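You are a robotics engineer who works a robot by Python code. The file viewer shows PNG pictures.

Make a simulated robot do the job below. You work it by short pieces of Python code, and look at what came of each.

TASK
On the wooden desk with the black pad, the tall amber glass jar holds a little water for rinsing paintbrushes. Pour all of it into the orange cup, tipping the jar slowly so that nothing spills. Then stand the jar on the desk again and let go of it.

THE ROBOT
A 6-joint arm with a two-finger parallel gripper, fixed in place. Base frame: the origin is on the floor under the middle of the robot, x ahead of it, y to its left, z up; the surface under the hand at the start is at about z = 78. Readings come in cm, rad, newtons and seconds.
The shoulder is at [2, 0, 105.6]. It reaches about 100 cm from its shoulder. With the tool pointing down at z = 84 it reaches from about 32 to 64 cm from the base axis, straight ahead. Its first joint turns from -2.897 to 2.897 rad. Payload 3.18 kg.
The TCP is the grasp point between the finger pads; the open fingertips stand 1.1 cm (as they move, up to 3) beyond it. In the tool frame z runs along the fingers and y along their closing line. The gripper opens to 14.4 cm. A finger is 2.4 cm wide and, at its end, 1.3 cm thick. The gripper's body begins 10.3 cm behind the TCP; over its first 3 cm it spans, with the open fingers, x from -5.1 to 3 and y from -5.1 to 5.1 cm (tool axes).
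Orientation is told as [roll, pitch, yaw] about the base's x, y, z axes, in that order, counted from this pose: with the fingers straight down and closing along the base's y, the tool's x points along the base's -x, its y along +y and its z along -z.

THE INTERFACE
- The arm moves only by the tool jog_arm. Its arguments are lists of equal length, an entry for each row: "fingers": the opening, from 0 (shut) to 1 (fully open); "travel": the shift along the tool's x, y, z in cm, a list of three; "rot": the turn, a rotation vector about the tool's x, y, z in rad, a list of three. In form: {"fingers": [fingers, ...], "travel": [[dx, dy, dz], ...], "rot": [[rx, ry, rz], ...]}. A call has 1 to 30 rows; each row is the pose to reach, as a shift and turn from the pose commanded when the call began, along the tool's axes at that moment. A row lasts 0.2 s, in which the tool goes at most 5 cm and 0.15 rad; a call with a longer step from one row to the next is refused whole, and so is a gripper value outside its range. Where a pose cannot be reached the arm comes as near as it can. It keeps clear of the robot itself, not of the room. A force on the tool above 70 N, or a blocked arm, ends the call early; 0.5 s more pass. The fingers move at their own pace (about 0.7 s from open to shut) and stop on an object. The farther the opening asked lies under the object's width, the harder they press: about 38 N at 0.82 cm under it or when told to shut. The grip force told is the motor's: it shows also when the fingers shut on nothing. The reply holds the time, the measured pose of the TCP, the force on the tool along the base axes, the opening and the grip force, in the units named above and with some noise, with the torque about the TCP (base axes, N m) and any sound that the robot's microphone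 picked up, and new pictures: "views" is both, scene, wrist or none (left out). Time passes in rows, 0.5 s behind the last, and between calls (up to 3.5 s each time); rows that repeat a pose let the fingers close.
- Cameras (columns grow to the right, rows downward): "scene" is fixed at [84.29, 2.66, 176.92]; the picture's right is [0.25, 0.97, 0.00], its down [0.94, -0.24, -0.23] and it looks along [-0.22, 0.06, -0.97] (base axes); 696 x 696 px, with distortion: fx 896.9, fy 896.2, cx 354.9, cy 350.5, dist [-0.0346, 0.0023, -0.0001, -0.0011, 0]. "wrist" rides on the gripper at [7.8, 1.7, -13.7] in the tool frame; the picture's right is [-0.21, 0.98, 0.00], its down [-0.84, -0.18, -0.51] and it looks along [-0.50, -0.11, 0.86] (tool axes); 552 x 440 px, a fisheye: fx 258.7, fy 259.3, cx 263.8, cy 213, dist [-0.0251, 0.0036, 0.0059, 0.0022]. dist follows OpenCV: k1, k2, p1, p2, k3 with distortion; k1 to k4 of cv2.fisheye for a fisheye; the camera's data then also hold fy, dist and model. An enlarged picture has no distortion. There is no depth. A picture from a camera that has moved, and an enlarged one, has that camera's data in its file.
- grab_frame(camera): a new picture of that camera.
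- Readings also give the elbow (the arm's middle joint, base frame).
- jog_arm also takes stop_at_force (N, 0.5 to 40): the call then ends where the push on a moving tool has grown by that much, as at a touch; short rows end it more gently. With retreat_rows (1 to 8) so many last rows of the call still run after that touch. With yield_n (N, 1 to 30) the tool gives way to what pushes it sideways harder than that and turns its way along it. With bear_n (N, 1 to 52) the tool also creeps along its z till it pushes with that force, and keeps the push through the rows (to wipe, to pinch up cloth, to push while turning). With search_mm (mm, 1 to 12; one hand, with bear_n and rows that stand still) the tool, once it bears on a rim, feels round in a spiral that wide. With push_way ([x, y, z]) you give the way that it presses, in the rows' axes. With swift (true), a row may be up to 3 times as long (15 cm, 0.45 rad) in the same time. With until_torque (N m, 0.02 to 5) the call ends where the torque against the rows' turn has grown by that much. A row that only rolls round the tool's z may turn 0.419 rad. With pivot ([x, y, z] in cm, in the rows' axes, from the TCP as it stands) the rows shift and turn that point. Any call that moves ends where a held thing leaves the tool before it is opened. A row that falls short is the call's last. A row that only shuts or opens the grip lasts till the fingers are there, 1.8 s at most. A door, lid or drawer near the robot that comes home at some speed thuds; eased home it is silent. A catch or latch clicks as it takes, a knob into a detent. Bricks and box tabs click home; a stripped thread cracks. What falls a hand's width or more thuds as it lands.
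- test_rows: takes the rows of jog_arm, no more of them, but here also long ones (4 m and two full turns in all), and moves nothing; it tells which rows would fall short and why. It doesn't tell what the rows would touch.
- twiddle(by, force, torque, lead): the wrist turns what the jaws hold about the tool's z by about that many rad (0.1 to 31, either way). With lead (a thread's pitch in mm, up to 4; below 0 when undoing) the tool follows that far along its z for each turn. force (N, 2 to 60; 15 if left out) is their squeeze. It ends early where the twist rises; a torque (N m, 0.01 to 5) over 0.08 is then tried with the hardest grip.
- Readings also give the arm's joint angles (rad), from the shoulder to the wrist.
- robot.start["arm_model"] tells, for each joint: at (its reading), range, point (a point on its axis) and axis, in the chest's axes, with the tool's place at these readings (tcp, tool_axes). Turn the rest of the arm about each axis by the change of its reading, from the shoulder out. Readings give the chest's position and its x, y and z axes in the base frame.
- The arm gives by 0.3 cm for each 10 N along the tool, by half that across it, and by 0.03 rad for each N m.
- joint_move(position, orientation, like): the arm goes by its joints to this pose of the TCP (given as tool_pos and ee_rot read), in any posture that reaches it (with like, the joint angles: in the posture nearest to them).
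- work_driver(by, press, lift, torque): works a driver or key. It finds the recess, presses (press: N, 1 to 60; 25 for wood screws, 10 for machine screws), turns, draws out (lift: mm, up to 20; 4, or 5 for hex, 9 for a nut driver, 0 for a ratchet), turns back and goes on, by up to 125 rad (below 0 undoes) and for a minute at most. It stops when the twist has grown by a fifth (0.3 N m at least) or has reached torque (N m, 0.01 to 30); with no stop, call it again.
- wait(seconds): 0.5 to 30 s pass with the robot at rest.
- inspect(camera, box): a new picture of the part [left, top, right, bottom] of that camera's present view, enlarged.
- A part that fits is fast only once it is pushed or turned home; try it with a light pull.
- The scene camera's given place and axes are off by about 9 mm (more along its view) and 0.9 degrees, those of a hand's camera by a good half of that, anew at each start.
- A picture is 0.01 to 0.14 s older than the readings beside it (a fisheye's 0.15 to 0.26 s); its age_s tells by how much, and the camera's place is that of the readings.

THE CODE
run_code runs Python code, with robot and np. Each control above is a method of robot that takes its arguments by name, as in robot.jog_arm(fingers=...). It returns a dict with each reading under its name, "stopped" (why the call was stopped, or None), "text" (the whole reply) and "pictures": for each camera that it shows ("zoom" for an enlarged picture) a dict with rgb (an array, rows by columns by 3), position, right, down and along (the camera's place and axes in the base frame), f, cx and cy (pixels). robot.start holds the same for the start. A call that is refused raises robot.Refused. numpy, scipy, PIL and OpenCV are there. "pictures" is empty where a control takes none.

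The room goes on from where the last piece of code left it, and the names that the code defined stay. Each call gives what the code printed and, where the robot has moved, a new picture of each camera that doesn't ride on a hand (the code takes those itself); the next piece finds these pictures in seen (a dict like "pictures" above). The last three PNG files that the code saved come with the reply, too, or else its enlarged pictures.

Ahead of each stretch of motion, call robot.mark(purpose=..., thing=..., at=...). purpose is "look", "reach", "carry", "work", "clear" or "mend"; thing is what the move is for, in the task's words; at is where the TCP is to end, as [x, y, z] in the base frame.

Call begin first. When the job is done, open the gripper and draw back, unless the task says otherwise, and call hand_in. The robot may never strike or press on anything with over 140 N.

Request:
begin()

```text
The code runs in /workdir/runs/start0.
time_s: 0.0
tool_pos: [43.81, 2.58, 95.51]
ee_rot: [-0.001, 0.0, 0.0]
force: [0.1, 0.0, 0.4]
ft_torque: [0.0, 0.02, 0.01]
width: 14.39
gripper_force: 0.0
joint angles: [-0.063, 0.281, 0.0, 2.039, 0.0, 0.822, 0.063]
elbow: [16.85, 0.84, 142.06]
chest position: [0.0, 0.05, 105.7]
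chest axes: [[1.0, 0.0, 0.0], [0.0, 1.0, 0.0], [0.0, 0.0, 1.0]]
at 0 s; pictures: scene
```

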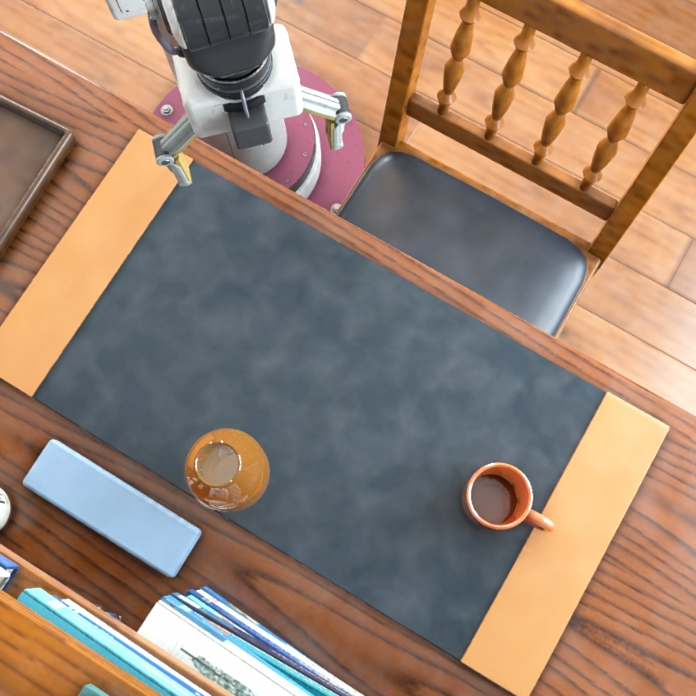

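```python
from PIL import Image
import json
print({k:v for k,v in robot.start.items() if k not in('pictures',)})
w=robot.grab_frame(camera='wrist')
W0=w['pictures']['wrist']
print({k:v for k,v in W0.items() if k!='rgb'})
Image.fromarray(W0['rgb']).resize((1104,880),Image.LANCZOS).save('w0.png')
z=robot.inspect(camera='scene',box=[165,410,285,530]); ZJ=z['pictures']['zoom']; Image.fromarray(ZJ['rgb']).save('zj.png')
print({k:v for k,v in ZJ.items() if k!='rgb'}, ZJ['rgb'].shape)
z=robot.inspect(camera='scene',box=[445,440,565,560]); ZC=z['pictures']['zoom']; Image.fromarray(ZC['rgb']).save('zc.png')
print({k:v for k,v in ZC.items() if k!='rgb'})
```

```text
{'stopped': None, 'text': 'time_s: 0.0\ntool_pos: [43.81, 2.58, 95.51]\nee_rot: [-0.001, 0.0, 0.0]\nforce: [0.1, 0.0, 0.4]\nft_torque: [0.0, 0.02, 0.01]\nwidth: 14.39\ngripper_force: 0.0\njoint angles: [-0.063, 0.281, 0.0, 2.039, 0.0, 0.822, 0.063]\nelbow: [16.85, 0.84, 142.06]\nchest position: [0.0, 0.05, 105.7]\nchest axes: [[1.0, 0.0, 0.0], [0.0, 1.0, 0.0], [0.0, 0.0, 1.0]]', 'time_s': 0.0, 'tool_pos': [43.81, 2.58, 95.51], 'ee_rot': [-0.001, 0.0, 0.0], 'force': [0.1, 0.0, 0.4], 'ft_torque': [0.0, 0.02, 0.01], 'width': 14.39, 'gripper_force': 0.0, 'joint angles': [-0.063, 0.281, 0.0, 2.039, 0.0, 0.822, 0.063], 'elbow': [16.85, 0.84, 142.06], 'chest position': [0.0, 0.05, 105.7], 'chest axes': [[1.0, 0.0, 0.0], [0.0, 1.0, 0.0], [0.0, 0.0, 1.0]], 'arm_model': {'at': [-0.06231, 0.28135, 0.0, 2.03802, -0.00035, 0.8217, 0.06301], 'range': [[-2.86234, 2.86234], [-1.46608, 2.05949], [0.0, 0.0], [0.03491, 2.56563], [-2.86234, 2.86234], [-2.00713, 0.95993], [-3.00197, 3.00197]], 'point': [[2.0, 0.0, -16.84], [2.0, 0.0, 0.0], [5.27, 0.2, 11.34], [16.57, 0.91, 36.74], [27.05, 1.56, 32.21], [43.78, 2.61, 16.64], [43.79, 2.6, 9.64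]], 'axis': [[0.0, 0.0, -1.0], [-0.0623, 0.9981, 0.0], [0.0, 0.0, 0.0], [-0.0623, 0.9981, 0.0], [0.7312, 0.0456, -0.6806], [-0.0625, 0.998, -0.0003], [0.0005, -0.0002, -1.0]], 'slides': [False, False, False, False, False, False, False], 'tcp': [43.79, 2.6, -9.96], 'tool_axes': [[-1.0, 0.0004, -0.0005], [0.0004, 1.0, -0.0002], [0.0005, -0.0002, -1.0]]}}
{'position': array([ 35.92,   4.04, 109.22]), 'right': array([2.088e-01, 9.780e-01, 2.000e-04]), 'down': array([ 0.842 , -0.1798,  0.5086]), 'along': array([ 0.4975, -0.1061, -0.861 ]), 'f': 258.7, 'cx': 263.8, 'cy': 213.0, 'fy': 259.3, 'dist': array([-0.0251,  0.0036,  0.0059,  0.0022]), 'model': 'fisheye', 'age_s': 0.184}
{'position': array([ 84.29,   2.66, 176.92]), 'right': array([0.2485, 0.9686, 0.    ]), 'down': array([ 0.943 , -0.2419, -0.2288]), 'along': array([-0.2216,  0.0568, -0.9735]), 'f': 5177.2, 'cx': 1099.1, 'cy': -343.8, 'age_s': 0.044} (696, 696, 3)
{'position': array([ 84.29,   2.66, 176.92]), 'right': array([0.2485, 0.9686, 0.    ]), 'down': array([ 0.943 , -0.2419, -0.2288]), 'along': array([-0.2216,  0.0568, -0.9735]), 'f': 5159.6, 'cx': -518.9, 'cy': -515.8, 'age_s': 0.044}
at 0 s; pictures: w0.png, zj.png, zc.png
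```

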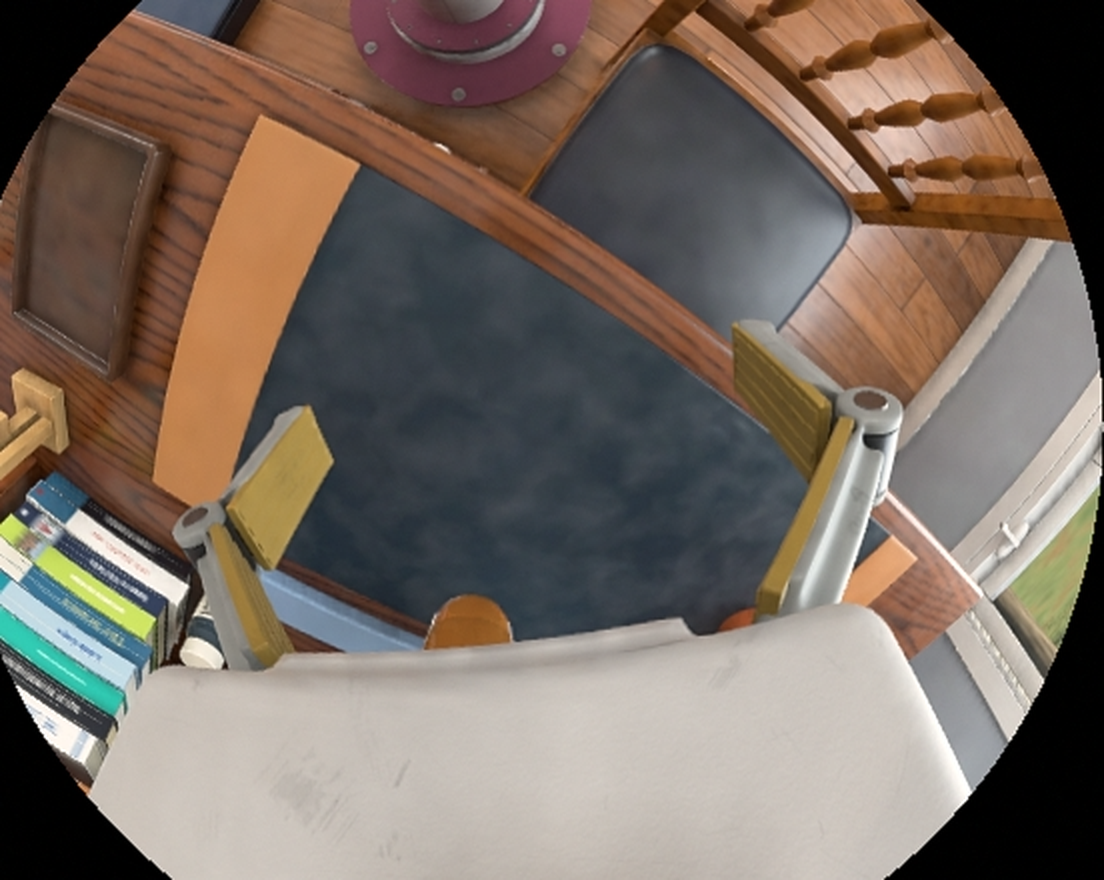

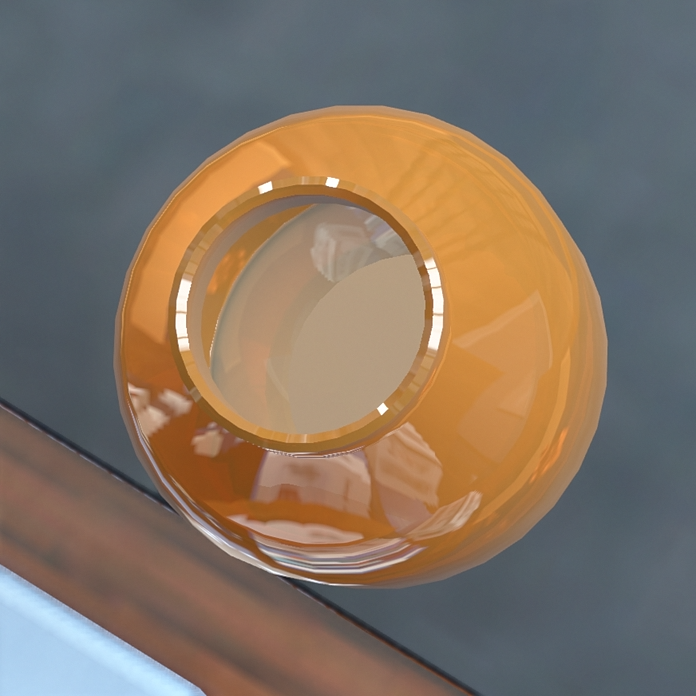

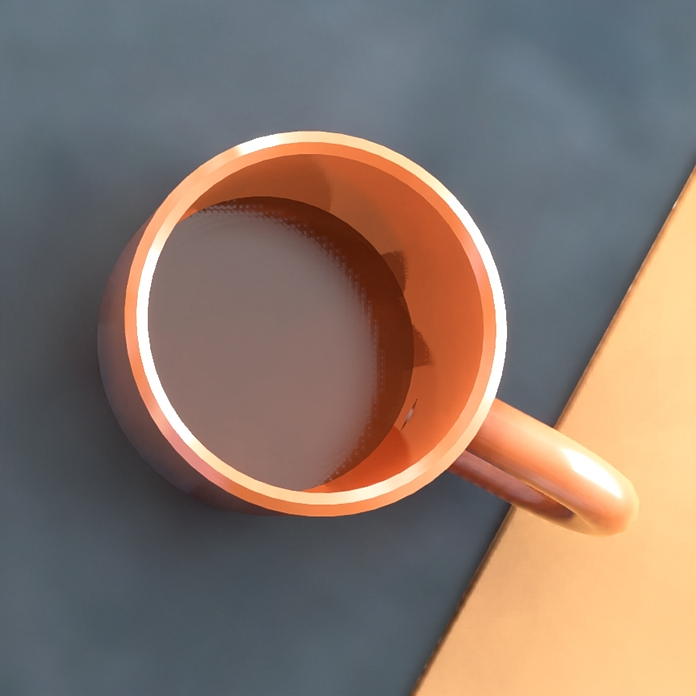

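```python
import cv2
from scipy.spatial.transform import Rotation as Rot
def ray(P,u,v):
    fx=P['f']; fy=P.get('fy',fx)
    K=np.array([[fx,0,P['cx']],[0,fy,P['cy']],[0,0,1]],float)
    pt=np.array([[[u,v]]],float)
    if P.get('model')=='fisheye':
        xd=(u-P['cx'])/fx; yd=(v-P['cy'])/fy; td=np.hypot(xd,yd); k=P['dist']; t=td
        for _ in range(30): t=td/(1+k[0]*t**2+k[1]*t**4+k[2]*t**6+k[3]*t**8)
        d=np.array([np.sin(t)*xd/td,np.sin(t)*yd/td,np.cos(t)])
    elif 'dist' in P:
        x,y=cv2.undistortPoints(pt,K,np.array(P['dist'],float))[0,0]; d=np.array([x,y,1])
    else: d=np.array([(u-P['cx'])/fx,(v-P['cy'])/fy,1])
    r=d[0]*np.array(P['right'])+d[1]*np.array(P['down'])+d[2]*np.array(P['along'])
    return r/np.linalg.norm(r)
def atz(P,u,v,z):
    r=ray(P,u,v); o=np.array(P['position']); return o+r*(z-o[2])/r[2]
def proj(P,X):
    X=np.atleast_2d(X)-np.array(P['position']); c=X@np.array([P['right'],P['down'],P['along']]).T
    fx=P['f']; fy=P.get('fy',fx)
    if P.get('model')=='fisheye':
        r=np.hypot(c[:,0],c[:,1]); t=np.arctan2(r,c[:,2]); k=P['dist']; td=t*(1+k[0]*t**2+k[1]*t**4+k[2]*t**6+k[3]*t**8)
        return np.c_[P['cx']+fx*td*c[:,0]/r,P['cy']+fy*td*c[:,1]/r]
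    x=c[:,0]/c[:,2]; y=c[:,1]/c[:,2]
    if 'dist' in P:
        k1,k2,p1,p2,k3=P['dist']; r2=x*x+y*y; s=1+k1*r2+k2*r2**2+k3*r2**3
        x,y=x*s+2*p1*x*y+p2*(r2+2*x*x), y*s+p1*(r2+2*y*y)+2*p2*x*y
    return np.c_[P['cx']+fx*x,P['cy']+fy*y]
S0=robot.start['pictures']['scene']
print({k:v for k,v in S0.items() if k!='rgb'})
for z in [78,82,86,90,94,98]:
    a=atz(ZJ,307,312,z); b=atz(ZJ,444,312,z)
    a2=atz(ZJ,362,347,z); b2=atz(ZJ,362,105,z)
    c=atz(ZC,316,324,z); d=atz(ZC,507,324,z)
    print(z,'mouth',a.round(2),np.linalg.norm(a-b).round(2),'body',a2.round(2),np.linalg.norm(a2-b2).round(2),'cup',c.round(2),np.linalg.norm(c-d).round(2))
# shared points
def tri(obs):
    A=np.zeros((3,3)); b=np.zeros(3)
    for P,u,v in obs:
        r=ray(P,u,v); M=np.eye(3)-np.outer(r,r); A+=M; b+=M@np.array(P['position'])
    X=np.linalg.solve(A,b)
    return X,[float(np.linalg.norm(np.cross(X-np.array(P['position']),ray(P,u,v))).round(2)) for P,u,v in obs]
for s,w in [((139,129),(260,115)),((193,160),(360,165)),((669,427),(916,559)),((75,132),(168,143))]:
    print(tri([(S0,*s),(W0,w[0]/2-.25,w[1]/2-.25)]), atz(S0,*s,78).round(1), atz(W0,w[0]/2-.25,w[1]/2-.25,78).round(1))
for n,s,z in [('case',(53,438),80),('case',(202,530),80),('case',(175,577),80),('books',(205,587),95),('books',(165,597),95),('books',(360,693),95),('chair',(420,0),90),('chair',(696,80),90),('deskedge',(340,215),78),('deskedge',(696,415),78)]:
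    print(n,atz(S0,*s,z).round(1))
```

```text
{'position': array([ 84.29,   2.66, 176.92]), 'right': array([0.2485, 0.9686, 0.    ]), 'down': array([ 0.943 , -0.2419, -0.2288]), 'along': array([-0.2216,  0.0568, -0.9735]), 'f': 896.9, 'cx': 354.9, 'cy': 350.5, 'fy': 896.2, 'dist': array([-0.0346,  0.0023, -0.0001, -0.0011,  0.    ]), 'model': 'radial', 'age_s': 0.044}
78 mouth [70.46 -9.38 78.  ] 2.61 body [71.37 -8.51 78.  ] 4.64 cup [81.56 19.7  78.  ] 3.62
82 mouth [71.02 -8.89 82.  ] 2.51 body [71.89 -8.06 82.  ] 4.45 cup [81.67 19.02 82.  ] 3.48
86 mouth [71.58 -8.41 86.  ] 2.4 body [72.41 -7.61 86.  ] 4.26 cup [81.78 18.33 86.  ] 3.33
90 mouth [72.14 -7.92 90.  ] 2.29 body [72.94 -7.16 90.  ] 4.08 cup [81.89 17.64 90.  ] 3.18
94 mouth [72.7  -7.43 94.  ] 2.19 body [73.46 -6.7  94.  ] 3.89 cup [82.   16.95 94.  ] 3.04
98 mouth [73.26 -6.95 98.  ] 2.08 body [73.98 -6.25 98.  ] 3.7 cup [82.11 16.26 98.  ] 2.89
(array([ 29.27415553, -10.0693366 ,  79.98142338]), [0.55, 0.55]) [ 28.7 -10.   78. ] [ 28.4 -11.5  78. ]
(array([34.40002054, -4.96974098, 78.99871964]), [0.65, 0.65]) [34.3 -4.5 78. ] [34.  -5.9 78. ]
(array([79.25039796, 39.4854785 , 78.76734211]), [0.47, 0.47]) [79.  40.2 78. ] [80.3 39.8 78. ]
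(array([ 27.86895945, -17.3335966 ,  80.01128924]), [0.37, 0.37]) [ 27.1 -17.6  78. ] [ 27.  -19.1  78. ]
case [ 63.6 -25.9  80. ]
case [ 77.2 -12.3  80. ]
case [ 81.2 -16.1  80. ]
books [ 83.2 -10.8  95. ]
books [ 83.2 -14.4  95. ]
books [95.3  0.3 95. ]
chair [27.8 24.6 90. ]
chair [44.5 51.  90. ]
deskedge [45.5 10.8 78. ]
deskedge [78.5 43.6 78. ]
at 0 s; pictures: none, as the robot has not moved
```

```python
from scipy.optimize import least_squares
AM=robot.start['arm_model']; CH=np.array(robot.start['chest position'])
Q0=np.array(AM['at']); RNG=np.array(AM['range']); PT=np.array(AM['point']); AX=np.array(AM['axis'])
def fk(q,pts=False):
    R=np.eye(3); t=np.zeros(3); P=[]
    for i in range(7):
        P.append(R@PT[i]+t+CH)
        if i==2: continue
        Ri=Rot.from_rotvec(AX[i]/np.linalg.norm(AX[i])*(q[i]-Q0[i])).as_matrix(); ti=PT[i]-Ri@PT[i]
        t=R@ti+t; R=R@Ri
    p=R@np.array(AM['tcp'])+t+CH; Rt=R@np.array(AM['tool_axes']).T
    return (p,Rt,np.array(P)) if pts else (p,Rt)
IDX=[0,1,3,4,5,6]
def ik(p,R,q0):
    def f(x):
        q=np.zeros(7); q[IDX]=x; pp,RR=fk(q); return np.r_[pp-p,30*Rot.from_matrix(RR@R.T).as_rotvec()]
    s=least_squares(f,np.array(q0)[IDX]); q=np.zeros(7); q[IDX]=s.x; return q,np.linalg.norm(s.fun)
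RD=np.diag([-1.,1,-1])
def R_of(rpy): return Rot.from_euler('xyz',rpy).as_matrix()@RD
def rpy_of(R): return Rot.from_matrix(R@RD.T).as_euler('xyz')
def side(yaw,al):
    yaw=np.radians(yaw); al=np.radians(al)
    z=np.array([np.cos(yaw)*np.cos(al),np.sin(yaw)*np.cos(al),-np.sin(al)]); x=np.array([np.cos(yaw)*np.sin(al),np.sin(yaw)*np.sin(al),np.cos(al)])
    return np.c_[x,np.cross(z,x),z]
np.set_printoptions(suppress=True,precision=3,linewidth=160)
for al in [10,20]:
  for yaw in [-45,-35,-25,-15,0,15,25]:
    q,e=ik(np.array([72.7,-7.5,87.5]),side(yaw,al),[0,.9,1.9,0,0,-1,3.0] if 0 else [0,.9,0,1.9,0,-1,3.0])
    q2,e2=ik(np.array([80,9,94]),side(yaw,al),q)
    print(al,yaw,q,round(e,2),'|',q2,round(e2,2))
print(atz(ZJ,430,405,78.6))
z=robot.inspect(camera='wrist',box=[190,270,280,340]); Image.fromarray(z['pictures']['zoom']['rgb']).save('a.png')
z=robot.inspect(camera='scene',box=[0,400,400,696]); Image.fromarray(z['pictures']['zoom']['rgb']).save('b.png')
z=robot.inspect(camera='scene',box=[90,0,380,220]); Image.fromarray(z['pictures']['zoom']['rgb']).save('c.png')
```

```text
10 -45 [-0.208  1.066  0.     1.662  1.097 -1.186  2.77 ] 0.0 | [-0.433  1.162  0.     1.125  1.471 -1.191  2.275] 0.0
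10 -35 [-0.151  1.025  0.     1.798  0.83  -1.172  2.904] 0.0 | [-0.401  1.067  0.     1.352  1.251 -1.075  2.451] 0.0
10 -25 [-0.075  0.998  0.     1.896  0.548 -1.183  3.012] 0.0 | [-0.354  0.999  0.     1.522  0.986 -0.995  2.627] 0.0
10 -15 [ 0.017  0.984  0.     1.955  0.259 -1.2    3.089] 0.0 | [-0.29   0.952  0.     1.644  0.689 -0.948  2.8  ] 0.0
10 0 [ 0.168  0.982  0.     1.964 -0.177 -1.204  3.176] 0.0 | [-0.171  0.916  0.     1.742  0.212 -0.921  3.042] 0.0
10 15 [ 0.306  1.003  0.     1.878 -0.61  -1.179  3.292] 0.0 | [-0.041  0.919  0.     1.736 -0.273 -0.923  3.27 ] 0.0
10 25 [ 0.377  1.033  0.     1.771 -0.889 -1.172  3.406] 0.0 | [ 0.039  0.942  0.     1.673 -0.592 -0.939  3.431] 0.0
20 -45 [-0.189  0.979  0.     1.673  1.197 -0.988  2.657] 0.0 | [-0.416  1.097  0.     1.119  1.65  -1.074  2.13 ] 0.0
20 -35 [-0.135  0.934  0.     1.803  0.906 -0.944  2.806] 0.0 | [-0.385  1.001  0.     1.338  1.434 -0.921  2.281] 0.0
20 -25 [-0.063  0.904  0.     1.897  0.596 -0.93   2.941] 0.0 | [-0.339  0.931  0.     1.501  1.161 -0.8    2.452] 0.0
20 -15 [ 0.023  0.887  0.     1.953  0.281 -0.93   3.054] 0.0 | [-0.279  0.882  0.     1.618  0.832 -0.713  2.651] 0.0
20 0 [ 0.164  0.885  0.     1.962 -0.192 -0.931  3.201] 0.0 | [-0.167  0.844  0.     1.712  0.263 -0.648  2.988] 0.0
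20 15 [ 0.292  0.91   0.     1.88  -0.664 -0.931  3.37 ] 0.0 | [-0.046  0.846  0.     1.705 -0.338 -0.652  3.339] 0.0
20 25 [ 0.361  0.943  0.     1.778 -0.971 -0.951  3.509] 0.0 | [ 0.029  0.871  0.     1.645 -0.72  -0.694  3.565] 0.0
[72.83  -7.437 78.6  ]
at 0 s; pictures: a.png, b.png, c.png
```

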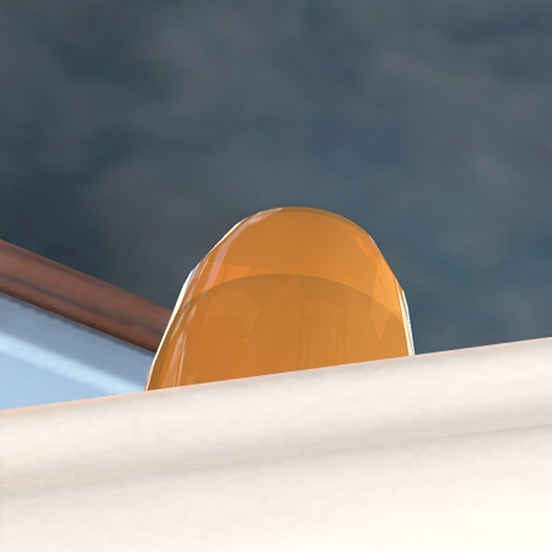

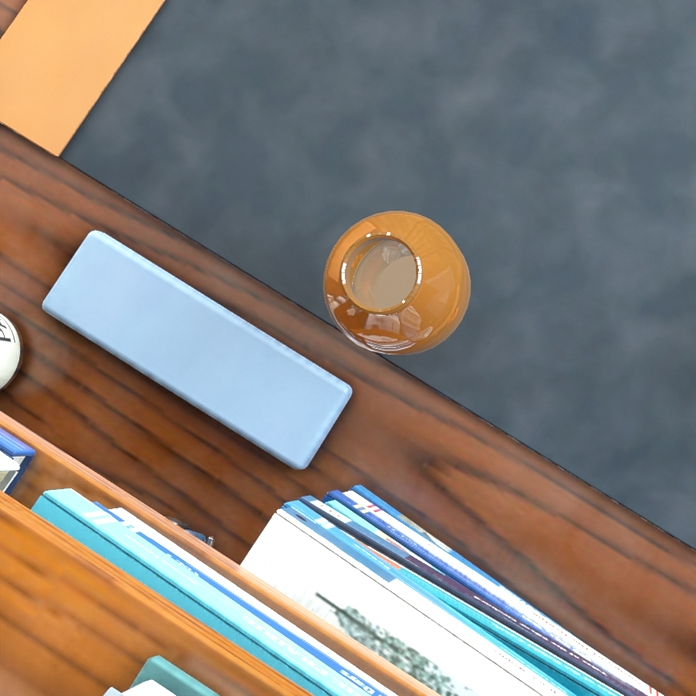

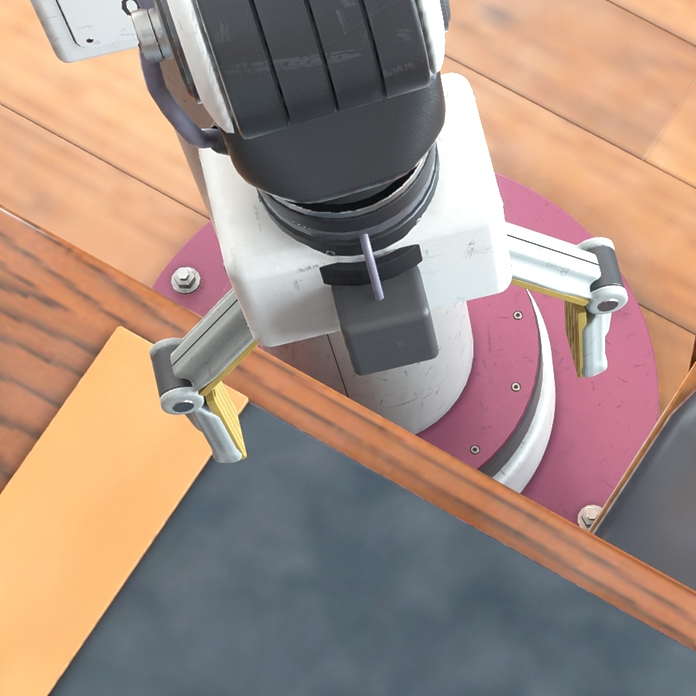

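```python
CAMP=np.array([7.8,1.7,-13.7])
_R=R_of(w['ee_rot']) if 'ee_rot' in w else R_of(robot.start['ee_rot'])
CAMR=_R.T@np.array([W0['right'],W0['down'],W0['along']]).T
print(w.keys(), _R.T@(W0['position']-np.array(robot.start['tool_pos'])))
def camat(p,R):
    P={k:v for k,v in W0.items() if k!='rgb'}; C=R@CAMR
    P.update(position=p+R@CAMP,right=C[:,0],down=C[:,1],along=C[:,2]); return P
Rg=side(-35,12); J=np.array([72.8,-7.4,87.5])
pre=J-13*Rg[:,2]
qp,e=ik(pre,Rg,[0,.9,0,1.9,0.5,-1,2.9]); print(pre,qp,e)
for s in np.linspace(0,1,11):
    q=Q0+(qp-Q0)*s; p,R=fk(q); P=camat(p,R)
    print(round(s,1),p.round(1),P['position'].round(1),proj(P,[[72.8,-7.4,78],[72.8,-7.4,94],[81.8,18.3,78],[81.8,18.3,87]]).round(0).ravel())
```

```text
Traceback (most recent call last):
  File "code4", line 5, in <module>
    print(w.keys(), _R.T@(W0['position']-np.array(robot.start['tool_pos'])))
          ^^^^^^
AttributeError: 'tuple' object has no attribute 'keys'
at 0 s; pictures: none, as the robot has not moved
```

```python
_R=np.array(AM['tool_axes']).T
CAMR=_R.T@np.array([W0['right'],W0['down'],W0['along']]).T
print(_R.T@(W0['position']-np.array(robot.start['tool_pos'])),CAMR.T)
def camat(p,R):
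    P={k:v for k,v in W0.items() if k!='rgb'}; C=R@CAMR
    P.update(position=p+R@CAMP,right=C[:,0],down=C[:,1],along=C[:,2]); return P
Rg=side(-35,12); J=np.array([72.8,-7.4,87.5])
pre=J-13*Rg[:,2]
qp,e=ik(pre,Rg,[0,.9,0,1.9,0.5,-1,2.9]); print(pre,qp,e)
for s in np.linspace(0,1,11):
    q=Q0+(qp-Q0)*s; p,R=fk(q); P=camat(p,R)
    print(round(s,1),p.round(1),P['position'].round(1),proj(P,[[72.8,-7.4,78],[72.8,-7.4,94],[81.8,18.3,78],[81.8,18.3,87]]).round(0).ravel())
```

```text
[  7.884   1.454 -13.714] [[-0.208  0.978 -0.   ]
 [-0.842 -0.18  -0.508]
 [-0.497 -0.106  0.861]]
[62.384 -0.106 90.203] [-0.362  0.866  0.     2.11   1.009 -1.27   2.999] 3.8382828322173096e-14
0.0 [43.8  2.6 95.7] [ 36.    4.4 109.4] [244. 304. 239. 381. 374. 308. 386. 343.]
0.1 [48.1  5.9 93.4] [ 39.5   9.1 106.3] [260. 291. 274. 374. 398. 250. 421. 285.]
0.2 [52.3  8.3 91.6] [ 43.7  13.1 104.1] [276. 283. 313. 366. 404. 190. 440. 220.]
0.3 [56.   9.9 90.3] [ 48.2  15.9 102.7] [294. 277. 356. 351. 388. 133. 437. 151.]
0.4 [59.3 10.4 89.2] [ 52.5  17.1 101.9] [314. 267. 400. 324. 351.  85. 407.  84.]
0.5 [62.  10.  88.5] [ 56.   16.6 101.6] [333. 251. 437. 279. 293.  56. 347.  30.]
0.6 [63.9  8.8 88. ] [ 58.3  14.9 101.5] [342. 228. 456. 217. 223.  55. 260.   7.]
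0.7 [64.9  6.8 87.9] [ 59.   12.3 101.5] [338. 204. 443. 146. 157.  87. 168.  26.]
0.8 [65.   4.5 88.2] [ 57.9   9.5 101.5] [320. 190. 391.  88. 111. 144.  96.  85.]
0.9 [64.1  2.1 88.9] [ 55.4   7.  101.2] [296. 192. 315.  68.  92. 213.  61. 162.]
1.0 [62.4 -0.1 90.2] [ 51.8   5.3 100.7] [278. 214. 249.  94. 101. 281.  61. 240.]
at 0 s; pictures: none, as the robot has not moved
```

```python
CAMP=np.array([7.88,1.46,-13.71])
Rg=side(-40,12); pre=J-12*Rg[:,2]
qp,e=ik(pre,Rg,[0,.9,0,1.9,0.5,-1,2.9]); print(pre,qp,e)
P0=np.array(robot.start['tool_pos']); R0=R_of([0,0,0])
def way(s):
    _,R=fk(Q0+(qp-Q0)*s); return P0+(pre-P0)*s+np.array([0,0,1.0])*np.sin(np.pi*s),R
q=Q0
for s in np.linspace(0,1,11):
    p,R=way(s); P=camat(p,R); q,e=ik(p,R,q)
    print(round(s,1),p.round(1),P['position'].round(1),proj(P,[[72.8,-7.4,78],[72.8,-7.4,94],[81.8,18.3,78],[81.8,18.3,87]]).round(0).ravel(),q.round(2))
```

```text
[63.808  0.145 89.995] [-0.382  0.899  0.     1.995  1.141 -1.251  2.912] 2.773909772204234e-14
0.0 [43.8  2.6 95.5] [ 35.9   4.  109.2] [245. 305. 241. 382. 375. 309. 387. 343.] [-0.06  0.29  0.    2.04 -0.    0.82  0.06]
0.1 [45.8  2.3 95.3] [ 36.9   5.3 108.1] [282. 281. 302. 359. 409. 241. 432. 272.] [-0.    0.25  0.    2.11  0.13  0.63  0.24]
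0.2 [47.8  2.1 95. ] [ 38.9   6.6 107.3] [308. 252. 353. 322. 418. 167. 451. 190.] [0.04 0.24 0.   2.18 0.32 0.45 0.4 ]
0.3 [49.8  1.8 94.7] [ 41.5   7.6 106.9] [323. 221. 391. 275. 397.  95. 438. 105.] [0.05 0.24 0.   2.25 0.66 0.26 0.42]
0.4 [51.8  1.6 94.3] [ 44.5   8.1 106.8] [325. 192. 410. 221. 346.  40. 390.  32.] [ 0.03  0.26  0.    2.32  1.79  0.13 -0.32]
0.5 [53.8  1.4 93.8] [ 47.4   8.  106.7] [316. 170. 409. 166. 273.  14. 310. -13.] [-0.01  0.31  0.    2.36  3.05  0.26 -1.16]
0.6 [55.8  1.1 93.2] [ 49.9   7.4 106.5] [300. 159. 388. 119. 194.  27. 217. -15.] [-0.09  0.38  0.    2.38  3.45  0.48 -1.12]
0.7 [57.8  0.9 92.5] [ 51.7   6.7 105.9] [283. 161. 353.  88. 130.  75. 133.  26.] [-0.18  0.49  0.    2.36  3.7   0.7  -0.91]
0.8 [59.8  0.6 91.7] [ 52.9   6.2 104.9] [271. 174. 313.  76.  92. 146.  77.  97.] [-0.27  0.61  0.    2.29  3.92  0.9  -0.67]
0.9 [61.8  0.4 90.9] [ 53.5   6.1 103.1] [270. 195. 277.  80.  83. 225.  52. 180.] [-0.34  0.75  0.    2.16  4.12  1.08 -0.44]
1.0 [63.8  0.1 90. ] [ 53.9   6.6 100.6] [281. 218. 252.  95.  98. 300.  54. 259.] [-0.38  0.9   0.    2.    4.28  1.25 -0.23]
at 0 s; pictures: none, as the robot has not moved
```

```python
def ikpos(p,q0):
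    def f(x):
        q=np.array(q0,float); q[[0,1,3]]=x; return fk(q)[0]-p
    s=least_squares(f,np.array(q0)[[0,1,3]]); q=np.array(q0,float); q[[0,1,3]]=s.x; return q
for s in [.55,.6,.65,.7,.75,.8]:
    p=P0+(pre-P0)*s+np.array([0,3,1.0])*np.sin(np.pi*s)
    q=ikpos(p,Q0+(qp-Q0)*s); p,R=fk(q); P=camat(p,R)
    print(round(s,2),p.round(1),R[:,2].round(2),P['position'].round(1),proj(P,[[72.8,-7.4,78],[72.8,-7.4,94],[81.8,18.3,78],[81.8,18.3,87]]).round(0).ravel(),q.round(2))
    low=[]
    for t in np.linspace(0,1,11):
        pp,RR=fk(Q0+(q-Q0)*t); low.append(min((pp+RR@np.array([a,b,c]))[2] for a in(-1.2,1.2) for b in (-9.5,9.5) for c in (1.1,-4)))
    print('   lowest',np.round(low,1))
```

```text
0.55 [54.8  4.2 93.5] [ 0.67 -0.07 -0.74] [ 49.8  11.2 106.8] [321. 164. 413. 148. 239.  16. 272. -19.] [-0.17  0.35  0.    2.33  0.63 -0.32  1.63]
   lowest [94.6 93.  91.6 90.2 89.1 88.1 87.4 86.9 86.5 86.4 86.5]
0.6 [55.8  4.  93.2] [ 0.71 -0.12 -0.7 ] [ 50.9  10.7 106.7] [313. 158. 403. 126. 204.  25. 228. -16.] [-0.2   0.38  0.    2.33  0.68 -0.42  1.77]
   lowest [94.6 92.8 91.2 89.7 88.5 87.5 86.8 86.2 85.9 85.9 86.2]
0.65 [56.8  3.7 92.8] [ 0.73 -0.18 -0.66] [ 51.9  10.1 106.5] [305. 155. 389. 107. 170.  42. 185.  -4.] [-0.23  0.43  0.    2.32  0.74 -0.53  1.91]
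   lowest [94.6 92.6 90.8 89.2 87.8 86.8 86.  85.5 85.3 85.4 86. ]
0.7 [57.8  3.3 92.5] [ 0.76 -0.24 -0.61] [ 52.7   9.5 106.2] [296. 155. 371.  92. 141.  67. 146.  18.] [-0.26  0.48  0.    2.3   0.8  -0.63  2.06]
   lowest [94.6 92.4 90.4 88.7 87.2 86.2 85.3 84.8 84.7 85.1 85.9]
0.75 [58.8  2.9 92.1] [ 0.77 -0.3  -0.56] [ 53.3   8.8 105.7] [287. 159. 351.  80. 116.  98. 113.  48.] [-0.29  0.53  0.    2.28  0.86 -0.73  2.2 ]
   lowest [94.6 92.2 90.  88.1 86.6 85.5 84.6 84.2 84.2 84.8 86. ]
0.8 [59.8  2.4 91.7] [ 0.78 -0.36 -0.51] [ 53.7   8.2 105.1] [280. 166. 330.  74.  99. 133.  86.  84.] [-0.31  0.6   0.    2.24  0.91 -0.84  2.34]
   lowest [94.6 92.  89.6 87.6 86.  84.8 83.9 83.5 83.8 84.6 86.1]
at 0 s; pictures: none, as the robot has not moved
```

```python
s=.72
p=P0+(pre-P0)*s+np.array([0,3,1.0])*np.sin(np.pi*s)
qm=ikpos(p,Q0+(qp-Q0)*s); p,R=fk(qm)
robot.mark(purpose='reach',thing='amber glass jar',at=[float(v) for v in p])
r=robot.joint_move(position=[float(v) for v in p],orientation=[float(v) for v in rpy_of(R)],like=[float(v) for v in qm])
print(r['text'],qm,p,rpy_of(R))
CP,CR=p.copy(),R.copy()
W1=robot.grab_frame(camera='wrist')['pictures']['wrist']
Image.fromarray(W1['rgb']).resize((1104,880),Image.LANCZOS).save('w1.png')
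print({k:v for k,v in W1.items() if k!='rgb'})
```

```text
time_s: 4.2
tool_pos: [58.24, 3.1, 92.44]
ee_rot: [0.728, 0.653, -2.495]
force: [-0.4, 0.7, 0.1]
ft_torque: [0.02, -0.03, 0.0]
width: 14.39
gripper_force: 0.0
joint angles: [-0.272, 0.497, 0.0, 2.293, 0.822, -0.668, 2.108]
elbow: [23.47, 5.91, 138.86]
chest position: [0.0, 0.05, 105.7]
chest axes: [[1.0, 0.0, 0.0], [0.0, 1.0, 0.0], [0.0, 0.0, 1.0]] [-0.272  0.5    0.     2.294  0.821 -0.671  2.114] [58.209  3.138 92.31 ] [ 0.727  0.655 -2.5  ]
{'position': array([ 52.83,   8.89, 106.  ]), 'right': array([-0.009, -0.921,  0.391]), 'down': array([-0.944, -0.121, -0.307]), 'along': array([ 0.33 , -0.371, -0.868]), 'f': 258.7, 'cx': 263.8, 'cy': 213.0, 'fy': 259.3, 'dist': array([-0.025,  0.004,  0.006,  0.002]), 'model': 'fisheye', 'age_s': 0.184}
at 4 s; pictures: scene, w1.png
```

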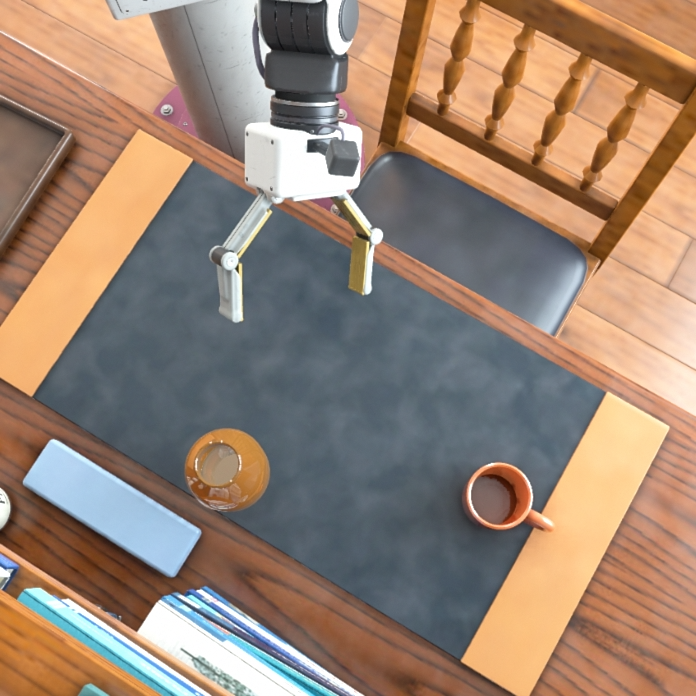

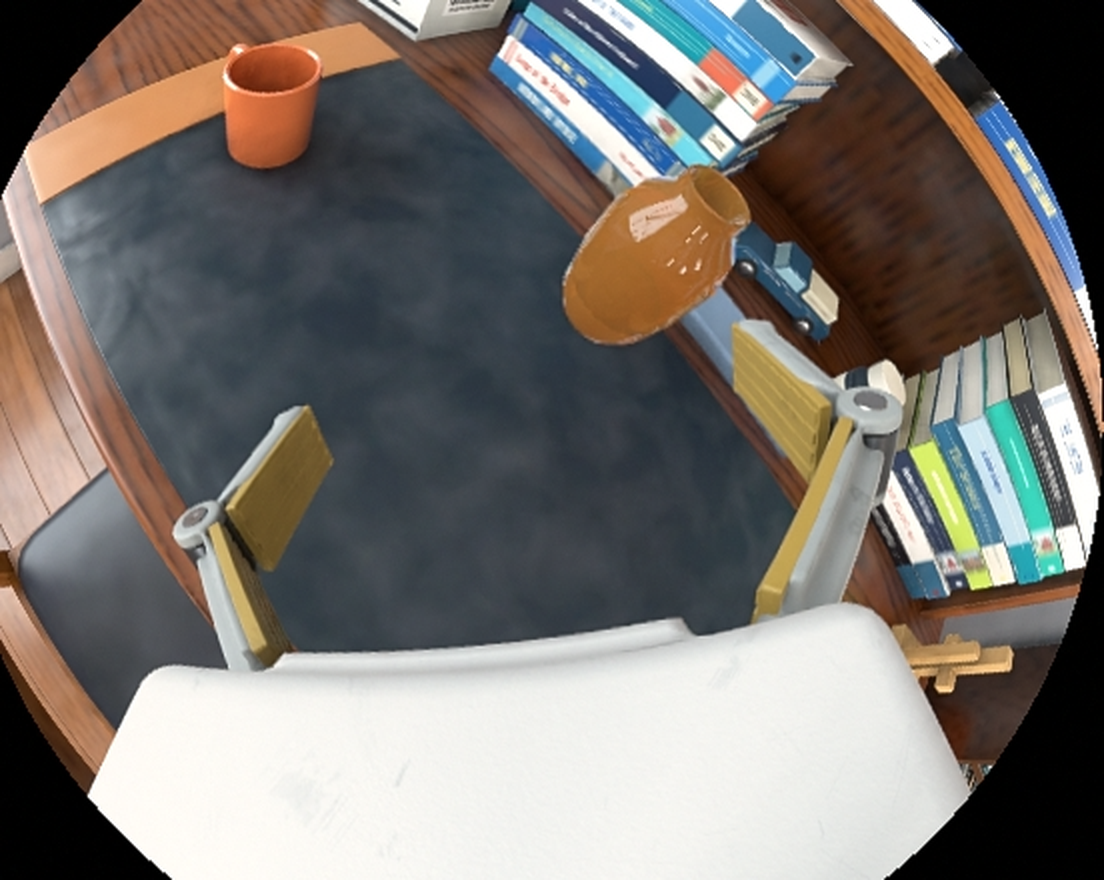

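```python
r1=r; S1=seen['scene']
def zoom(cam,box,name):
    Z=robot.inspect(camera=cam,box=box)['pictures']['zoom']; Image.fromarray(Z['rgb']).save(name); print(name,Z['rgb'].shape,{k:v for k,v in Z.items() if k!='rgb'}); return Z
W1J=zoom('wrist',[268,68,388,188],'a.png')
W1C=zoom('wrist',[92,8,182,98],'b.png')
S1G=zoom('scene',[195,130,395,330],'c.png')
```

```text
a.png (552, 552, 3) {'position': array([ 52.83,   8.89, 106.  ]), 'right': array([-0.009, -0.921,  0.391]), 'down': array([-0.944, -0.121, -0.307]), 'along': array([ 0.33 , -0.371, -0.868]), 'f': 914.1, 'cx': -6.4, 'cy': 640.2, 'age_s': 0.184}
b.png (552, 552, 3) {'position': array([ 52.83,   8.89, 106.  ]), 'right': array([-0.009, -0.921,  0.391]), 'down': array([-0.944, -0.121, -0.307]), 'along': array([ 0.33 , -0.371, -0.868]), 'f': 670.8, 'cx': 766.8, 'cy': 885.7, 'age_s': 0.184}
c.png (696, 696, 3) {'position': array([ 84.29,   2.66, 176.92]), 'right': array([0.248, 0.969, 0.   ]), 'down': array([ 0.943, -0.242, -0.229]), 'along': array([-0.222,  0.057, -0.974]), 'f': 3108.9, 'cx': 555.9, 'cy': 767.0, 'age_s': 0.043}
at 4 s; pictures: a.png, b.png, c.png
```

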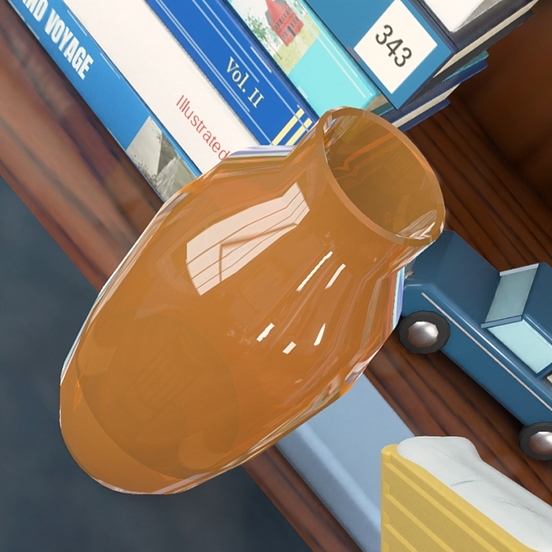

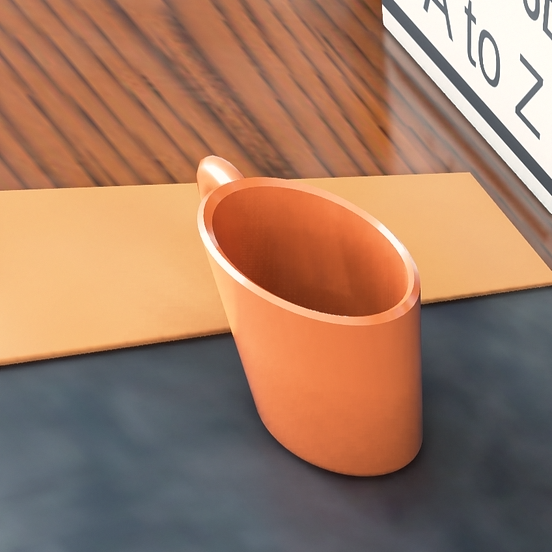

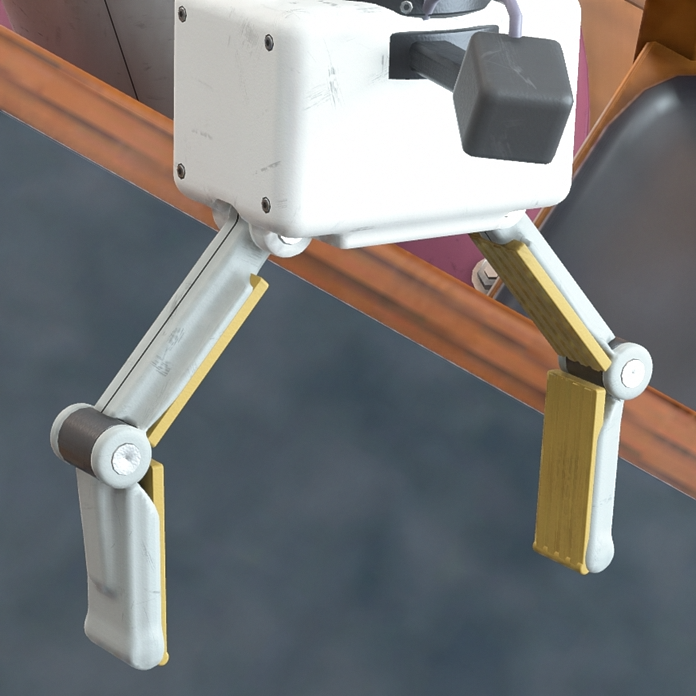

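```python
def circ_res(P,pts,c,rad):
    a=np.linspace(0,2*np.pi,721); X=np.c_[c[0]+rad*np.cos(a),c[1]+rad*np.sin(a),np.full_like(a,c[2])]
    uv=proj(P,X); out=[]
    for q in pts:
        d=np.linalg.norm(uv[:-1]-q,axis=1); i=d.argmin(); t=uv[i+1]-uv[i-1 if i else -2]; t/=np.linalg.norm(t); e=q-uv[i]; out.append(t[0]*e[1]-t[1]*e[0])
    return np.array(out)
jr_s=np.array([(169,312),(305,176),(444,312),(308,450),(210,216),(403,214),(404,409),(211,410)],float)
jr_w=np.array([(343,106),(320,130),(330,180),(360,217),(412,246),(444,222),(432,170),(395,126)],float)
cr_s=np.array([(125,322),(312,131),(507,326),(320,517),(180,190),(451,189),(452,459),(181,459)],float)
cr_w=np.array([(197,215),(215,189),(260,177),(330,192),(395,237),(421,285),(400,317),(350,325),(280,307),(220,263)],float)
cb_w=np.array([(275,440),(310,463),(365,476),(400,470),(418,455)],float)
jb_w=np.array([(66,448),(85,472),(115,490),(150,494)],float)
s=least_squares(lambda x:np.r_[circ_res(ZJ,jr_s,x[:3],x[3]),circ_res(W1J,jr_w,x[:3],x[3])],[72.8,-7.4,93,2.2]); print('jar rim',s.x,s.fun.round(1))
s=least_squares(lambda x:np.r_[circ_res(ZC,cr_s,x[:3],x[3]),circ_res(W1C,cr_w,x[:3],x[3])],[81.8,18.3,86,3.3]); print('cup rim',s.x,s.fun.round(1))
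def sheet(items,name):
    ims=[];Zs=[]
    for cam,(u,v),h in items:
        Wd,Ht=(696,696) if cam=='scene' else (552,440)
        l=int(np.clip(u-h,0,Wd-2*h)); t=int(np.clip(v-h,0,Ht-2*h))
        Z=robot.inspect(camera=cam,box=[l,t,l+2*h,t+2*h])['pictures']['zoom']; k=400/Z['rgb'].shape[1]
        i=len(ims); ox,oy=400*(i%3),400*(i//3)
        Z2={kk:vv for kk,vv in Z.items() if kk!='rgb'}; Z2.update(f=Z['f']*k,cx=(Z['cx']+.5)*k-.5+ox,cy=(Z['cy']+.5)*k-.5+oy)
        ims.append(Image.fromarray(Z['rgb']).resize((400,400),Image.LANCZOS)); Zs.append(Z2)
    S=Image.new('RGB',(1200,400*((len(ims)+2)//3)))
    for i,m in enumerate(ims): S.paste(m,(400*(i%3),400*(i//3)))
    S.save(name); return Zs
SS=sheet([('scene',(669,427),20),('scene',(608,392),20),('scene',(461,660),20),('scene',(139,129),20),('scene',(193,160),20),('scene',(33,397),20)],'a.png')
WS=sheet([('wrist',(14,73),20),('wrist',(20,102),20),('wrist',(201,29),20),('wrist',(99,260),20),('wrist',(435,201),20),('wrist',(180,11),20)],'b.png')
```

```text
jar rim [72.482 -7.644 92.893  2.217] [ -4.5  -2.7   5.6   2.6  -3.1   0.6   7.4  -5.1 -11.2 -15.6  -4.8   0.1  11.5  11.3   3.3  -1.6]
cup rim [81.801 18.133 85.997  3.308] [ -9.5   7.4  12.   -4.5  -6.6  15.2   1.2  -8.  -24.3 -13.2  -1.5   6.   11.2  20.1  14.2   2.5  -6.  -16.3]
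at 4 s; pictures: a.png, b.png
```

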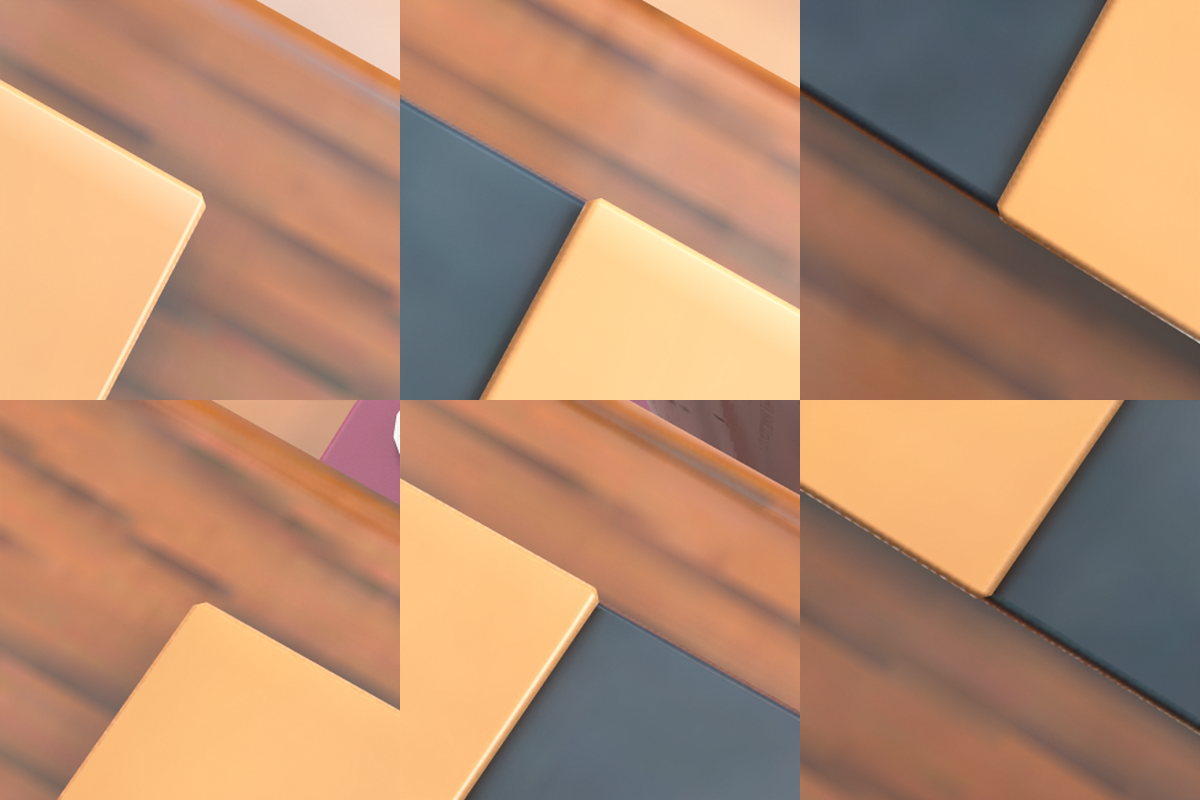

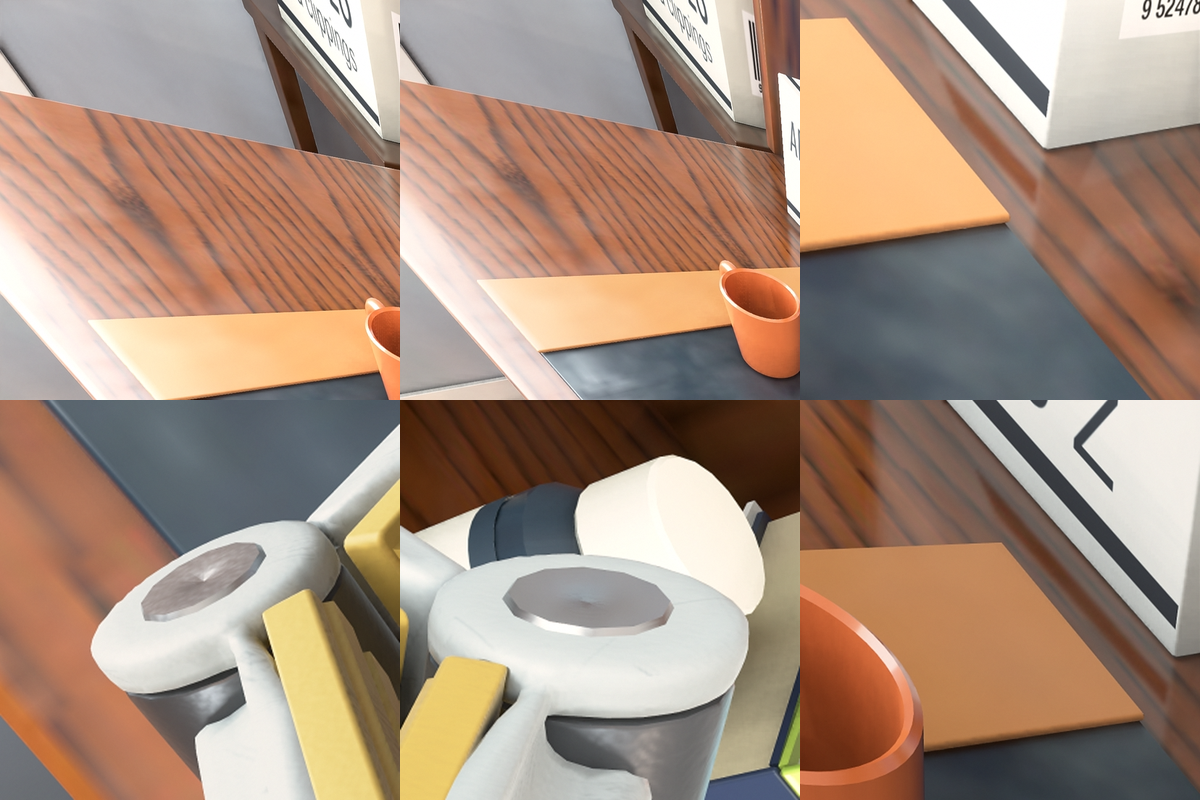

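```python
def corr(P,d):
    C=np.array([P['right'],P['down'],P['along']]).T
    C2=C@Rot.from_rotvec(d[3:]).as_matrix(); Q={k:v for k,v in P.items() if k!='rgb'}
    Q.update(position=np.array(P['position'])+C@d[:3],right=C2[:,0],down=C2[:,1],along=C2[:,2]); return Q
def isscene(P): return P['position'][2]>160
h=lambda u,v:(u/2-.25,v/2-.25)
PTS={'A':[(SS[0],206,197),(WS[0],89,320),(W0,*h(916,559))],
 'B':[(SS[1],593,196),(WS[1],540,350),(W0,*h(891,535))],
 'C':[(SS[2],998,212),(WS[2],1010,218)],
 'D':[(SS[3],200,600),(W0,*h(260,115))],
 'E':[(SS[4],600,592),(W0,*h(360,165))],
 'F':[(SS[5],988,598)]}
del PTS['F']
PIN={'L':[(S1G,632,373),(WS[3],204,579)],'R':[(S1G,127,459),(WS[4],587,601)]}
PINPOSE=(np.array(r1['tool_pos']),R_of(r1['ee_rot']))
CIRC={'jar':[(ZJ,jr_s),(W1J,jr_w)],'cup':[(ZC,cr_s),(W1C,cr_w)]}
def ang_res(P,u,v,X):
    d=X-P['position']; d/=np.linalg.norm(d); return np.cross(d,ray(P,u,v))
def circ_ang(P,pts,c,rad):
    a=np.linspace(0,2*np.pi,361)[:-1]; X=np.c_[c[0]+rad*np.cos(a),c[1]+rad*np.sin(a),np.full_like(a,c[2])]-P['position']
    X/=np.linalg.norm(X,axis=1)[:,None]; out=[]
    for u,v in pts:
        rr=ray(P,u,v); i=(X@rr).argmax(); n=np.cross(X[i-1],X[(i+1)%360]); out.append((rr-X[i])@n/np.linalg.norm(n))
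    return np.array(out)
def bundle(x0=None):
    names=list(PTS)
    def un(x):
        return x[:6],x[6:12],x[12:16],x[16:20],x[20:23],x[23],x[24:].reshape(-1,2)
    def f(x):
        ds,dw,jr,cr,pin,zp,xy=un(x); o=[ds[:3]/[.5,.5,.9],ds[3:]/.01,dw[:3]/.3,dw[3:]/.006]
        cc=lambda P:corr(P,ds if isscene(P) else dw)
        sg=lambda P:.0006 if isscene(P) else (.004 if 'dist' in P else .002)
        for n,q in zip(names,xy):
            for P,u,v in PTS[n]: o.append(ang_res(cc(P),u,v,np.r_[q,zp])/sg(P))
        for n,sgn in(('L',-1),('R',1)):
            X=PINPOSE[0]+PINPOSE[1]@(pin*[1,sgn,1])
            for P,u,v in PIN[n]: o.append(ang_res(cc(P),u,v,X)/(.001 if isscene(P) else .002))
        o.append([(pin[0]-1.3)/.2])
        for n,c in(('jar',jr),('cup',cr)):
            for P,pts in CIRC[n]: o.append(circ_ang(cc(P),pts,c[:3],c[3])/sg(P)/1.5)
        return np.concatenate(o)
    x0=np.r_[np.zeros(12),72.5,-7.6,92.9,2.2,81.8,18.1,86,3.3,1.3,8.3,-4,78.3,np.concatenate([tri(PTS[n])[0][:2] for n in names])]
    s=least_squares(f,x0,x_scale='jac'); sd=np.sqrt(np.diag(np.linalg.inv(s.jac.T@s.jac)))
    for n,a,b in zip(['ds','dw','jar','cup','pin','zpad'],un(s.x),un(sd)): print(n,np.round(a,4),'+-',np.round(b,3))
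    print('rms',np.sqrt((s.fun**2).mean()),'max',abs(s.fun).max())
    return un(s.x)
ds,dw,JR,CUP,pin,zp,_=bundle()
def cc(P): return corr(P,ds if isscene(P) else dw)
def profile(P,pts,c):
    # envelope: radius at each height is the smallest distance of any outline ray from the axis
    zs=np.arange(77.5,94,.5); o=P['position']; rs=np.array([ray(P,*q) for q in pts])
    return zs,np.array([np.linalg.norm(o[:2]+rs[:,:2]*((z-o[2])/rs[:,2])[:,None]-c[:2],axis=1).min() for z in zs])
def dens(p):
    p=np.array(p,float); return np.concatenate([np.linspace(a,b,12,endpoint=False) for a,b in zip(p,p[1:])])
Lo=dens([(330,109),(312,127),(294,145),(258,146),(232,151),(210,169),(166,201),(101,290),(63,368),(60,415),(66,448),(85,472)])
Ro=dens([(440,237),(415,258),(405,268),(402,300),(396,327),(352,388),(270,443),(190,487),(150,494),(115,490),(85,472)])
zs,a=profile(cc(W1J),Lo,JR); _,b=profile(cc(W1J),Ro,JR)
print(np.c_[zs,a,b].round(2))
```

```text
ds [ 0.032 -0.167 -0.796 -0.005 -0.01   0.01 ] +- [0.368 0.375 0.795 0.004 0.004 0.003]
dw [ 0.35   0.507  0.09   0.004 -0.001 -0.005] +- [0.057 0.139 0.214 0.003 0.002 0.002]
jar [72.475 -8.724 92.482  2.247] +- [0.266 0.182 0.21  0.032]
cup [82.071 17.387 85.627  3.356] +- [0.381 0.147 0.279 0.043]
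pin [ 1.044  8.592 -4.997] +- [0.117 0.11  0.216]
zpad 79.0594 +- 0.362
rms 0.5936759495990619 max 1.6896888105090113
[[77.5   1.74  1.72]
 [78.    2.17  2.13]
 [78.5   2.56  2.54]
 [79.    2.86  2.85]
 [79.5   3.09  3.12]
 [80.    3.32  3.31]
 [80.5   3.53  3.49]
 [81.    3.61  3.59]
 [81.5   3.7   3.65]
 [82.    3.78  3.71]
 [82.5   3.86  3.77]
 [83.    3.94  3.83]
 [83.5   4.03  3.89]
 [84.    4.06  3.95]
 [84.5   4.07  4.  ]
 [85.    4.08  4.02]
 [85.5   4.1   4.05]
 [86.    4.1   4.07]
 [86.5   4.11  4.09]
 [87.    4.12  4.12]
 [87.5   4.1   4.14]
 [88.    3.97  4.07]
 [88.5   3.84  3.93]
 [89.    3.71  3.79]
 [89.5   3.61  3.65]
 [90.    3.22  3.26]
 [90.5   2.77  2.82]
 [91.    2.38  2.45]
 [91.5   2.27  2.35]
 [92.    2.23  2.33]
 [92.5   2.2   2.33]
 [93.    2.27  2.47]
 [93.5   2.72  2.95]]
at 4 s; pictures: none, as the robot has not moved
```

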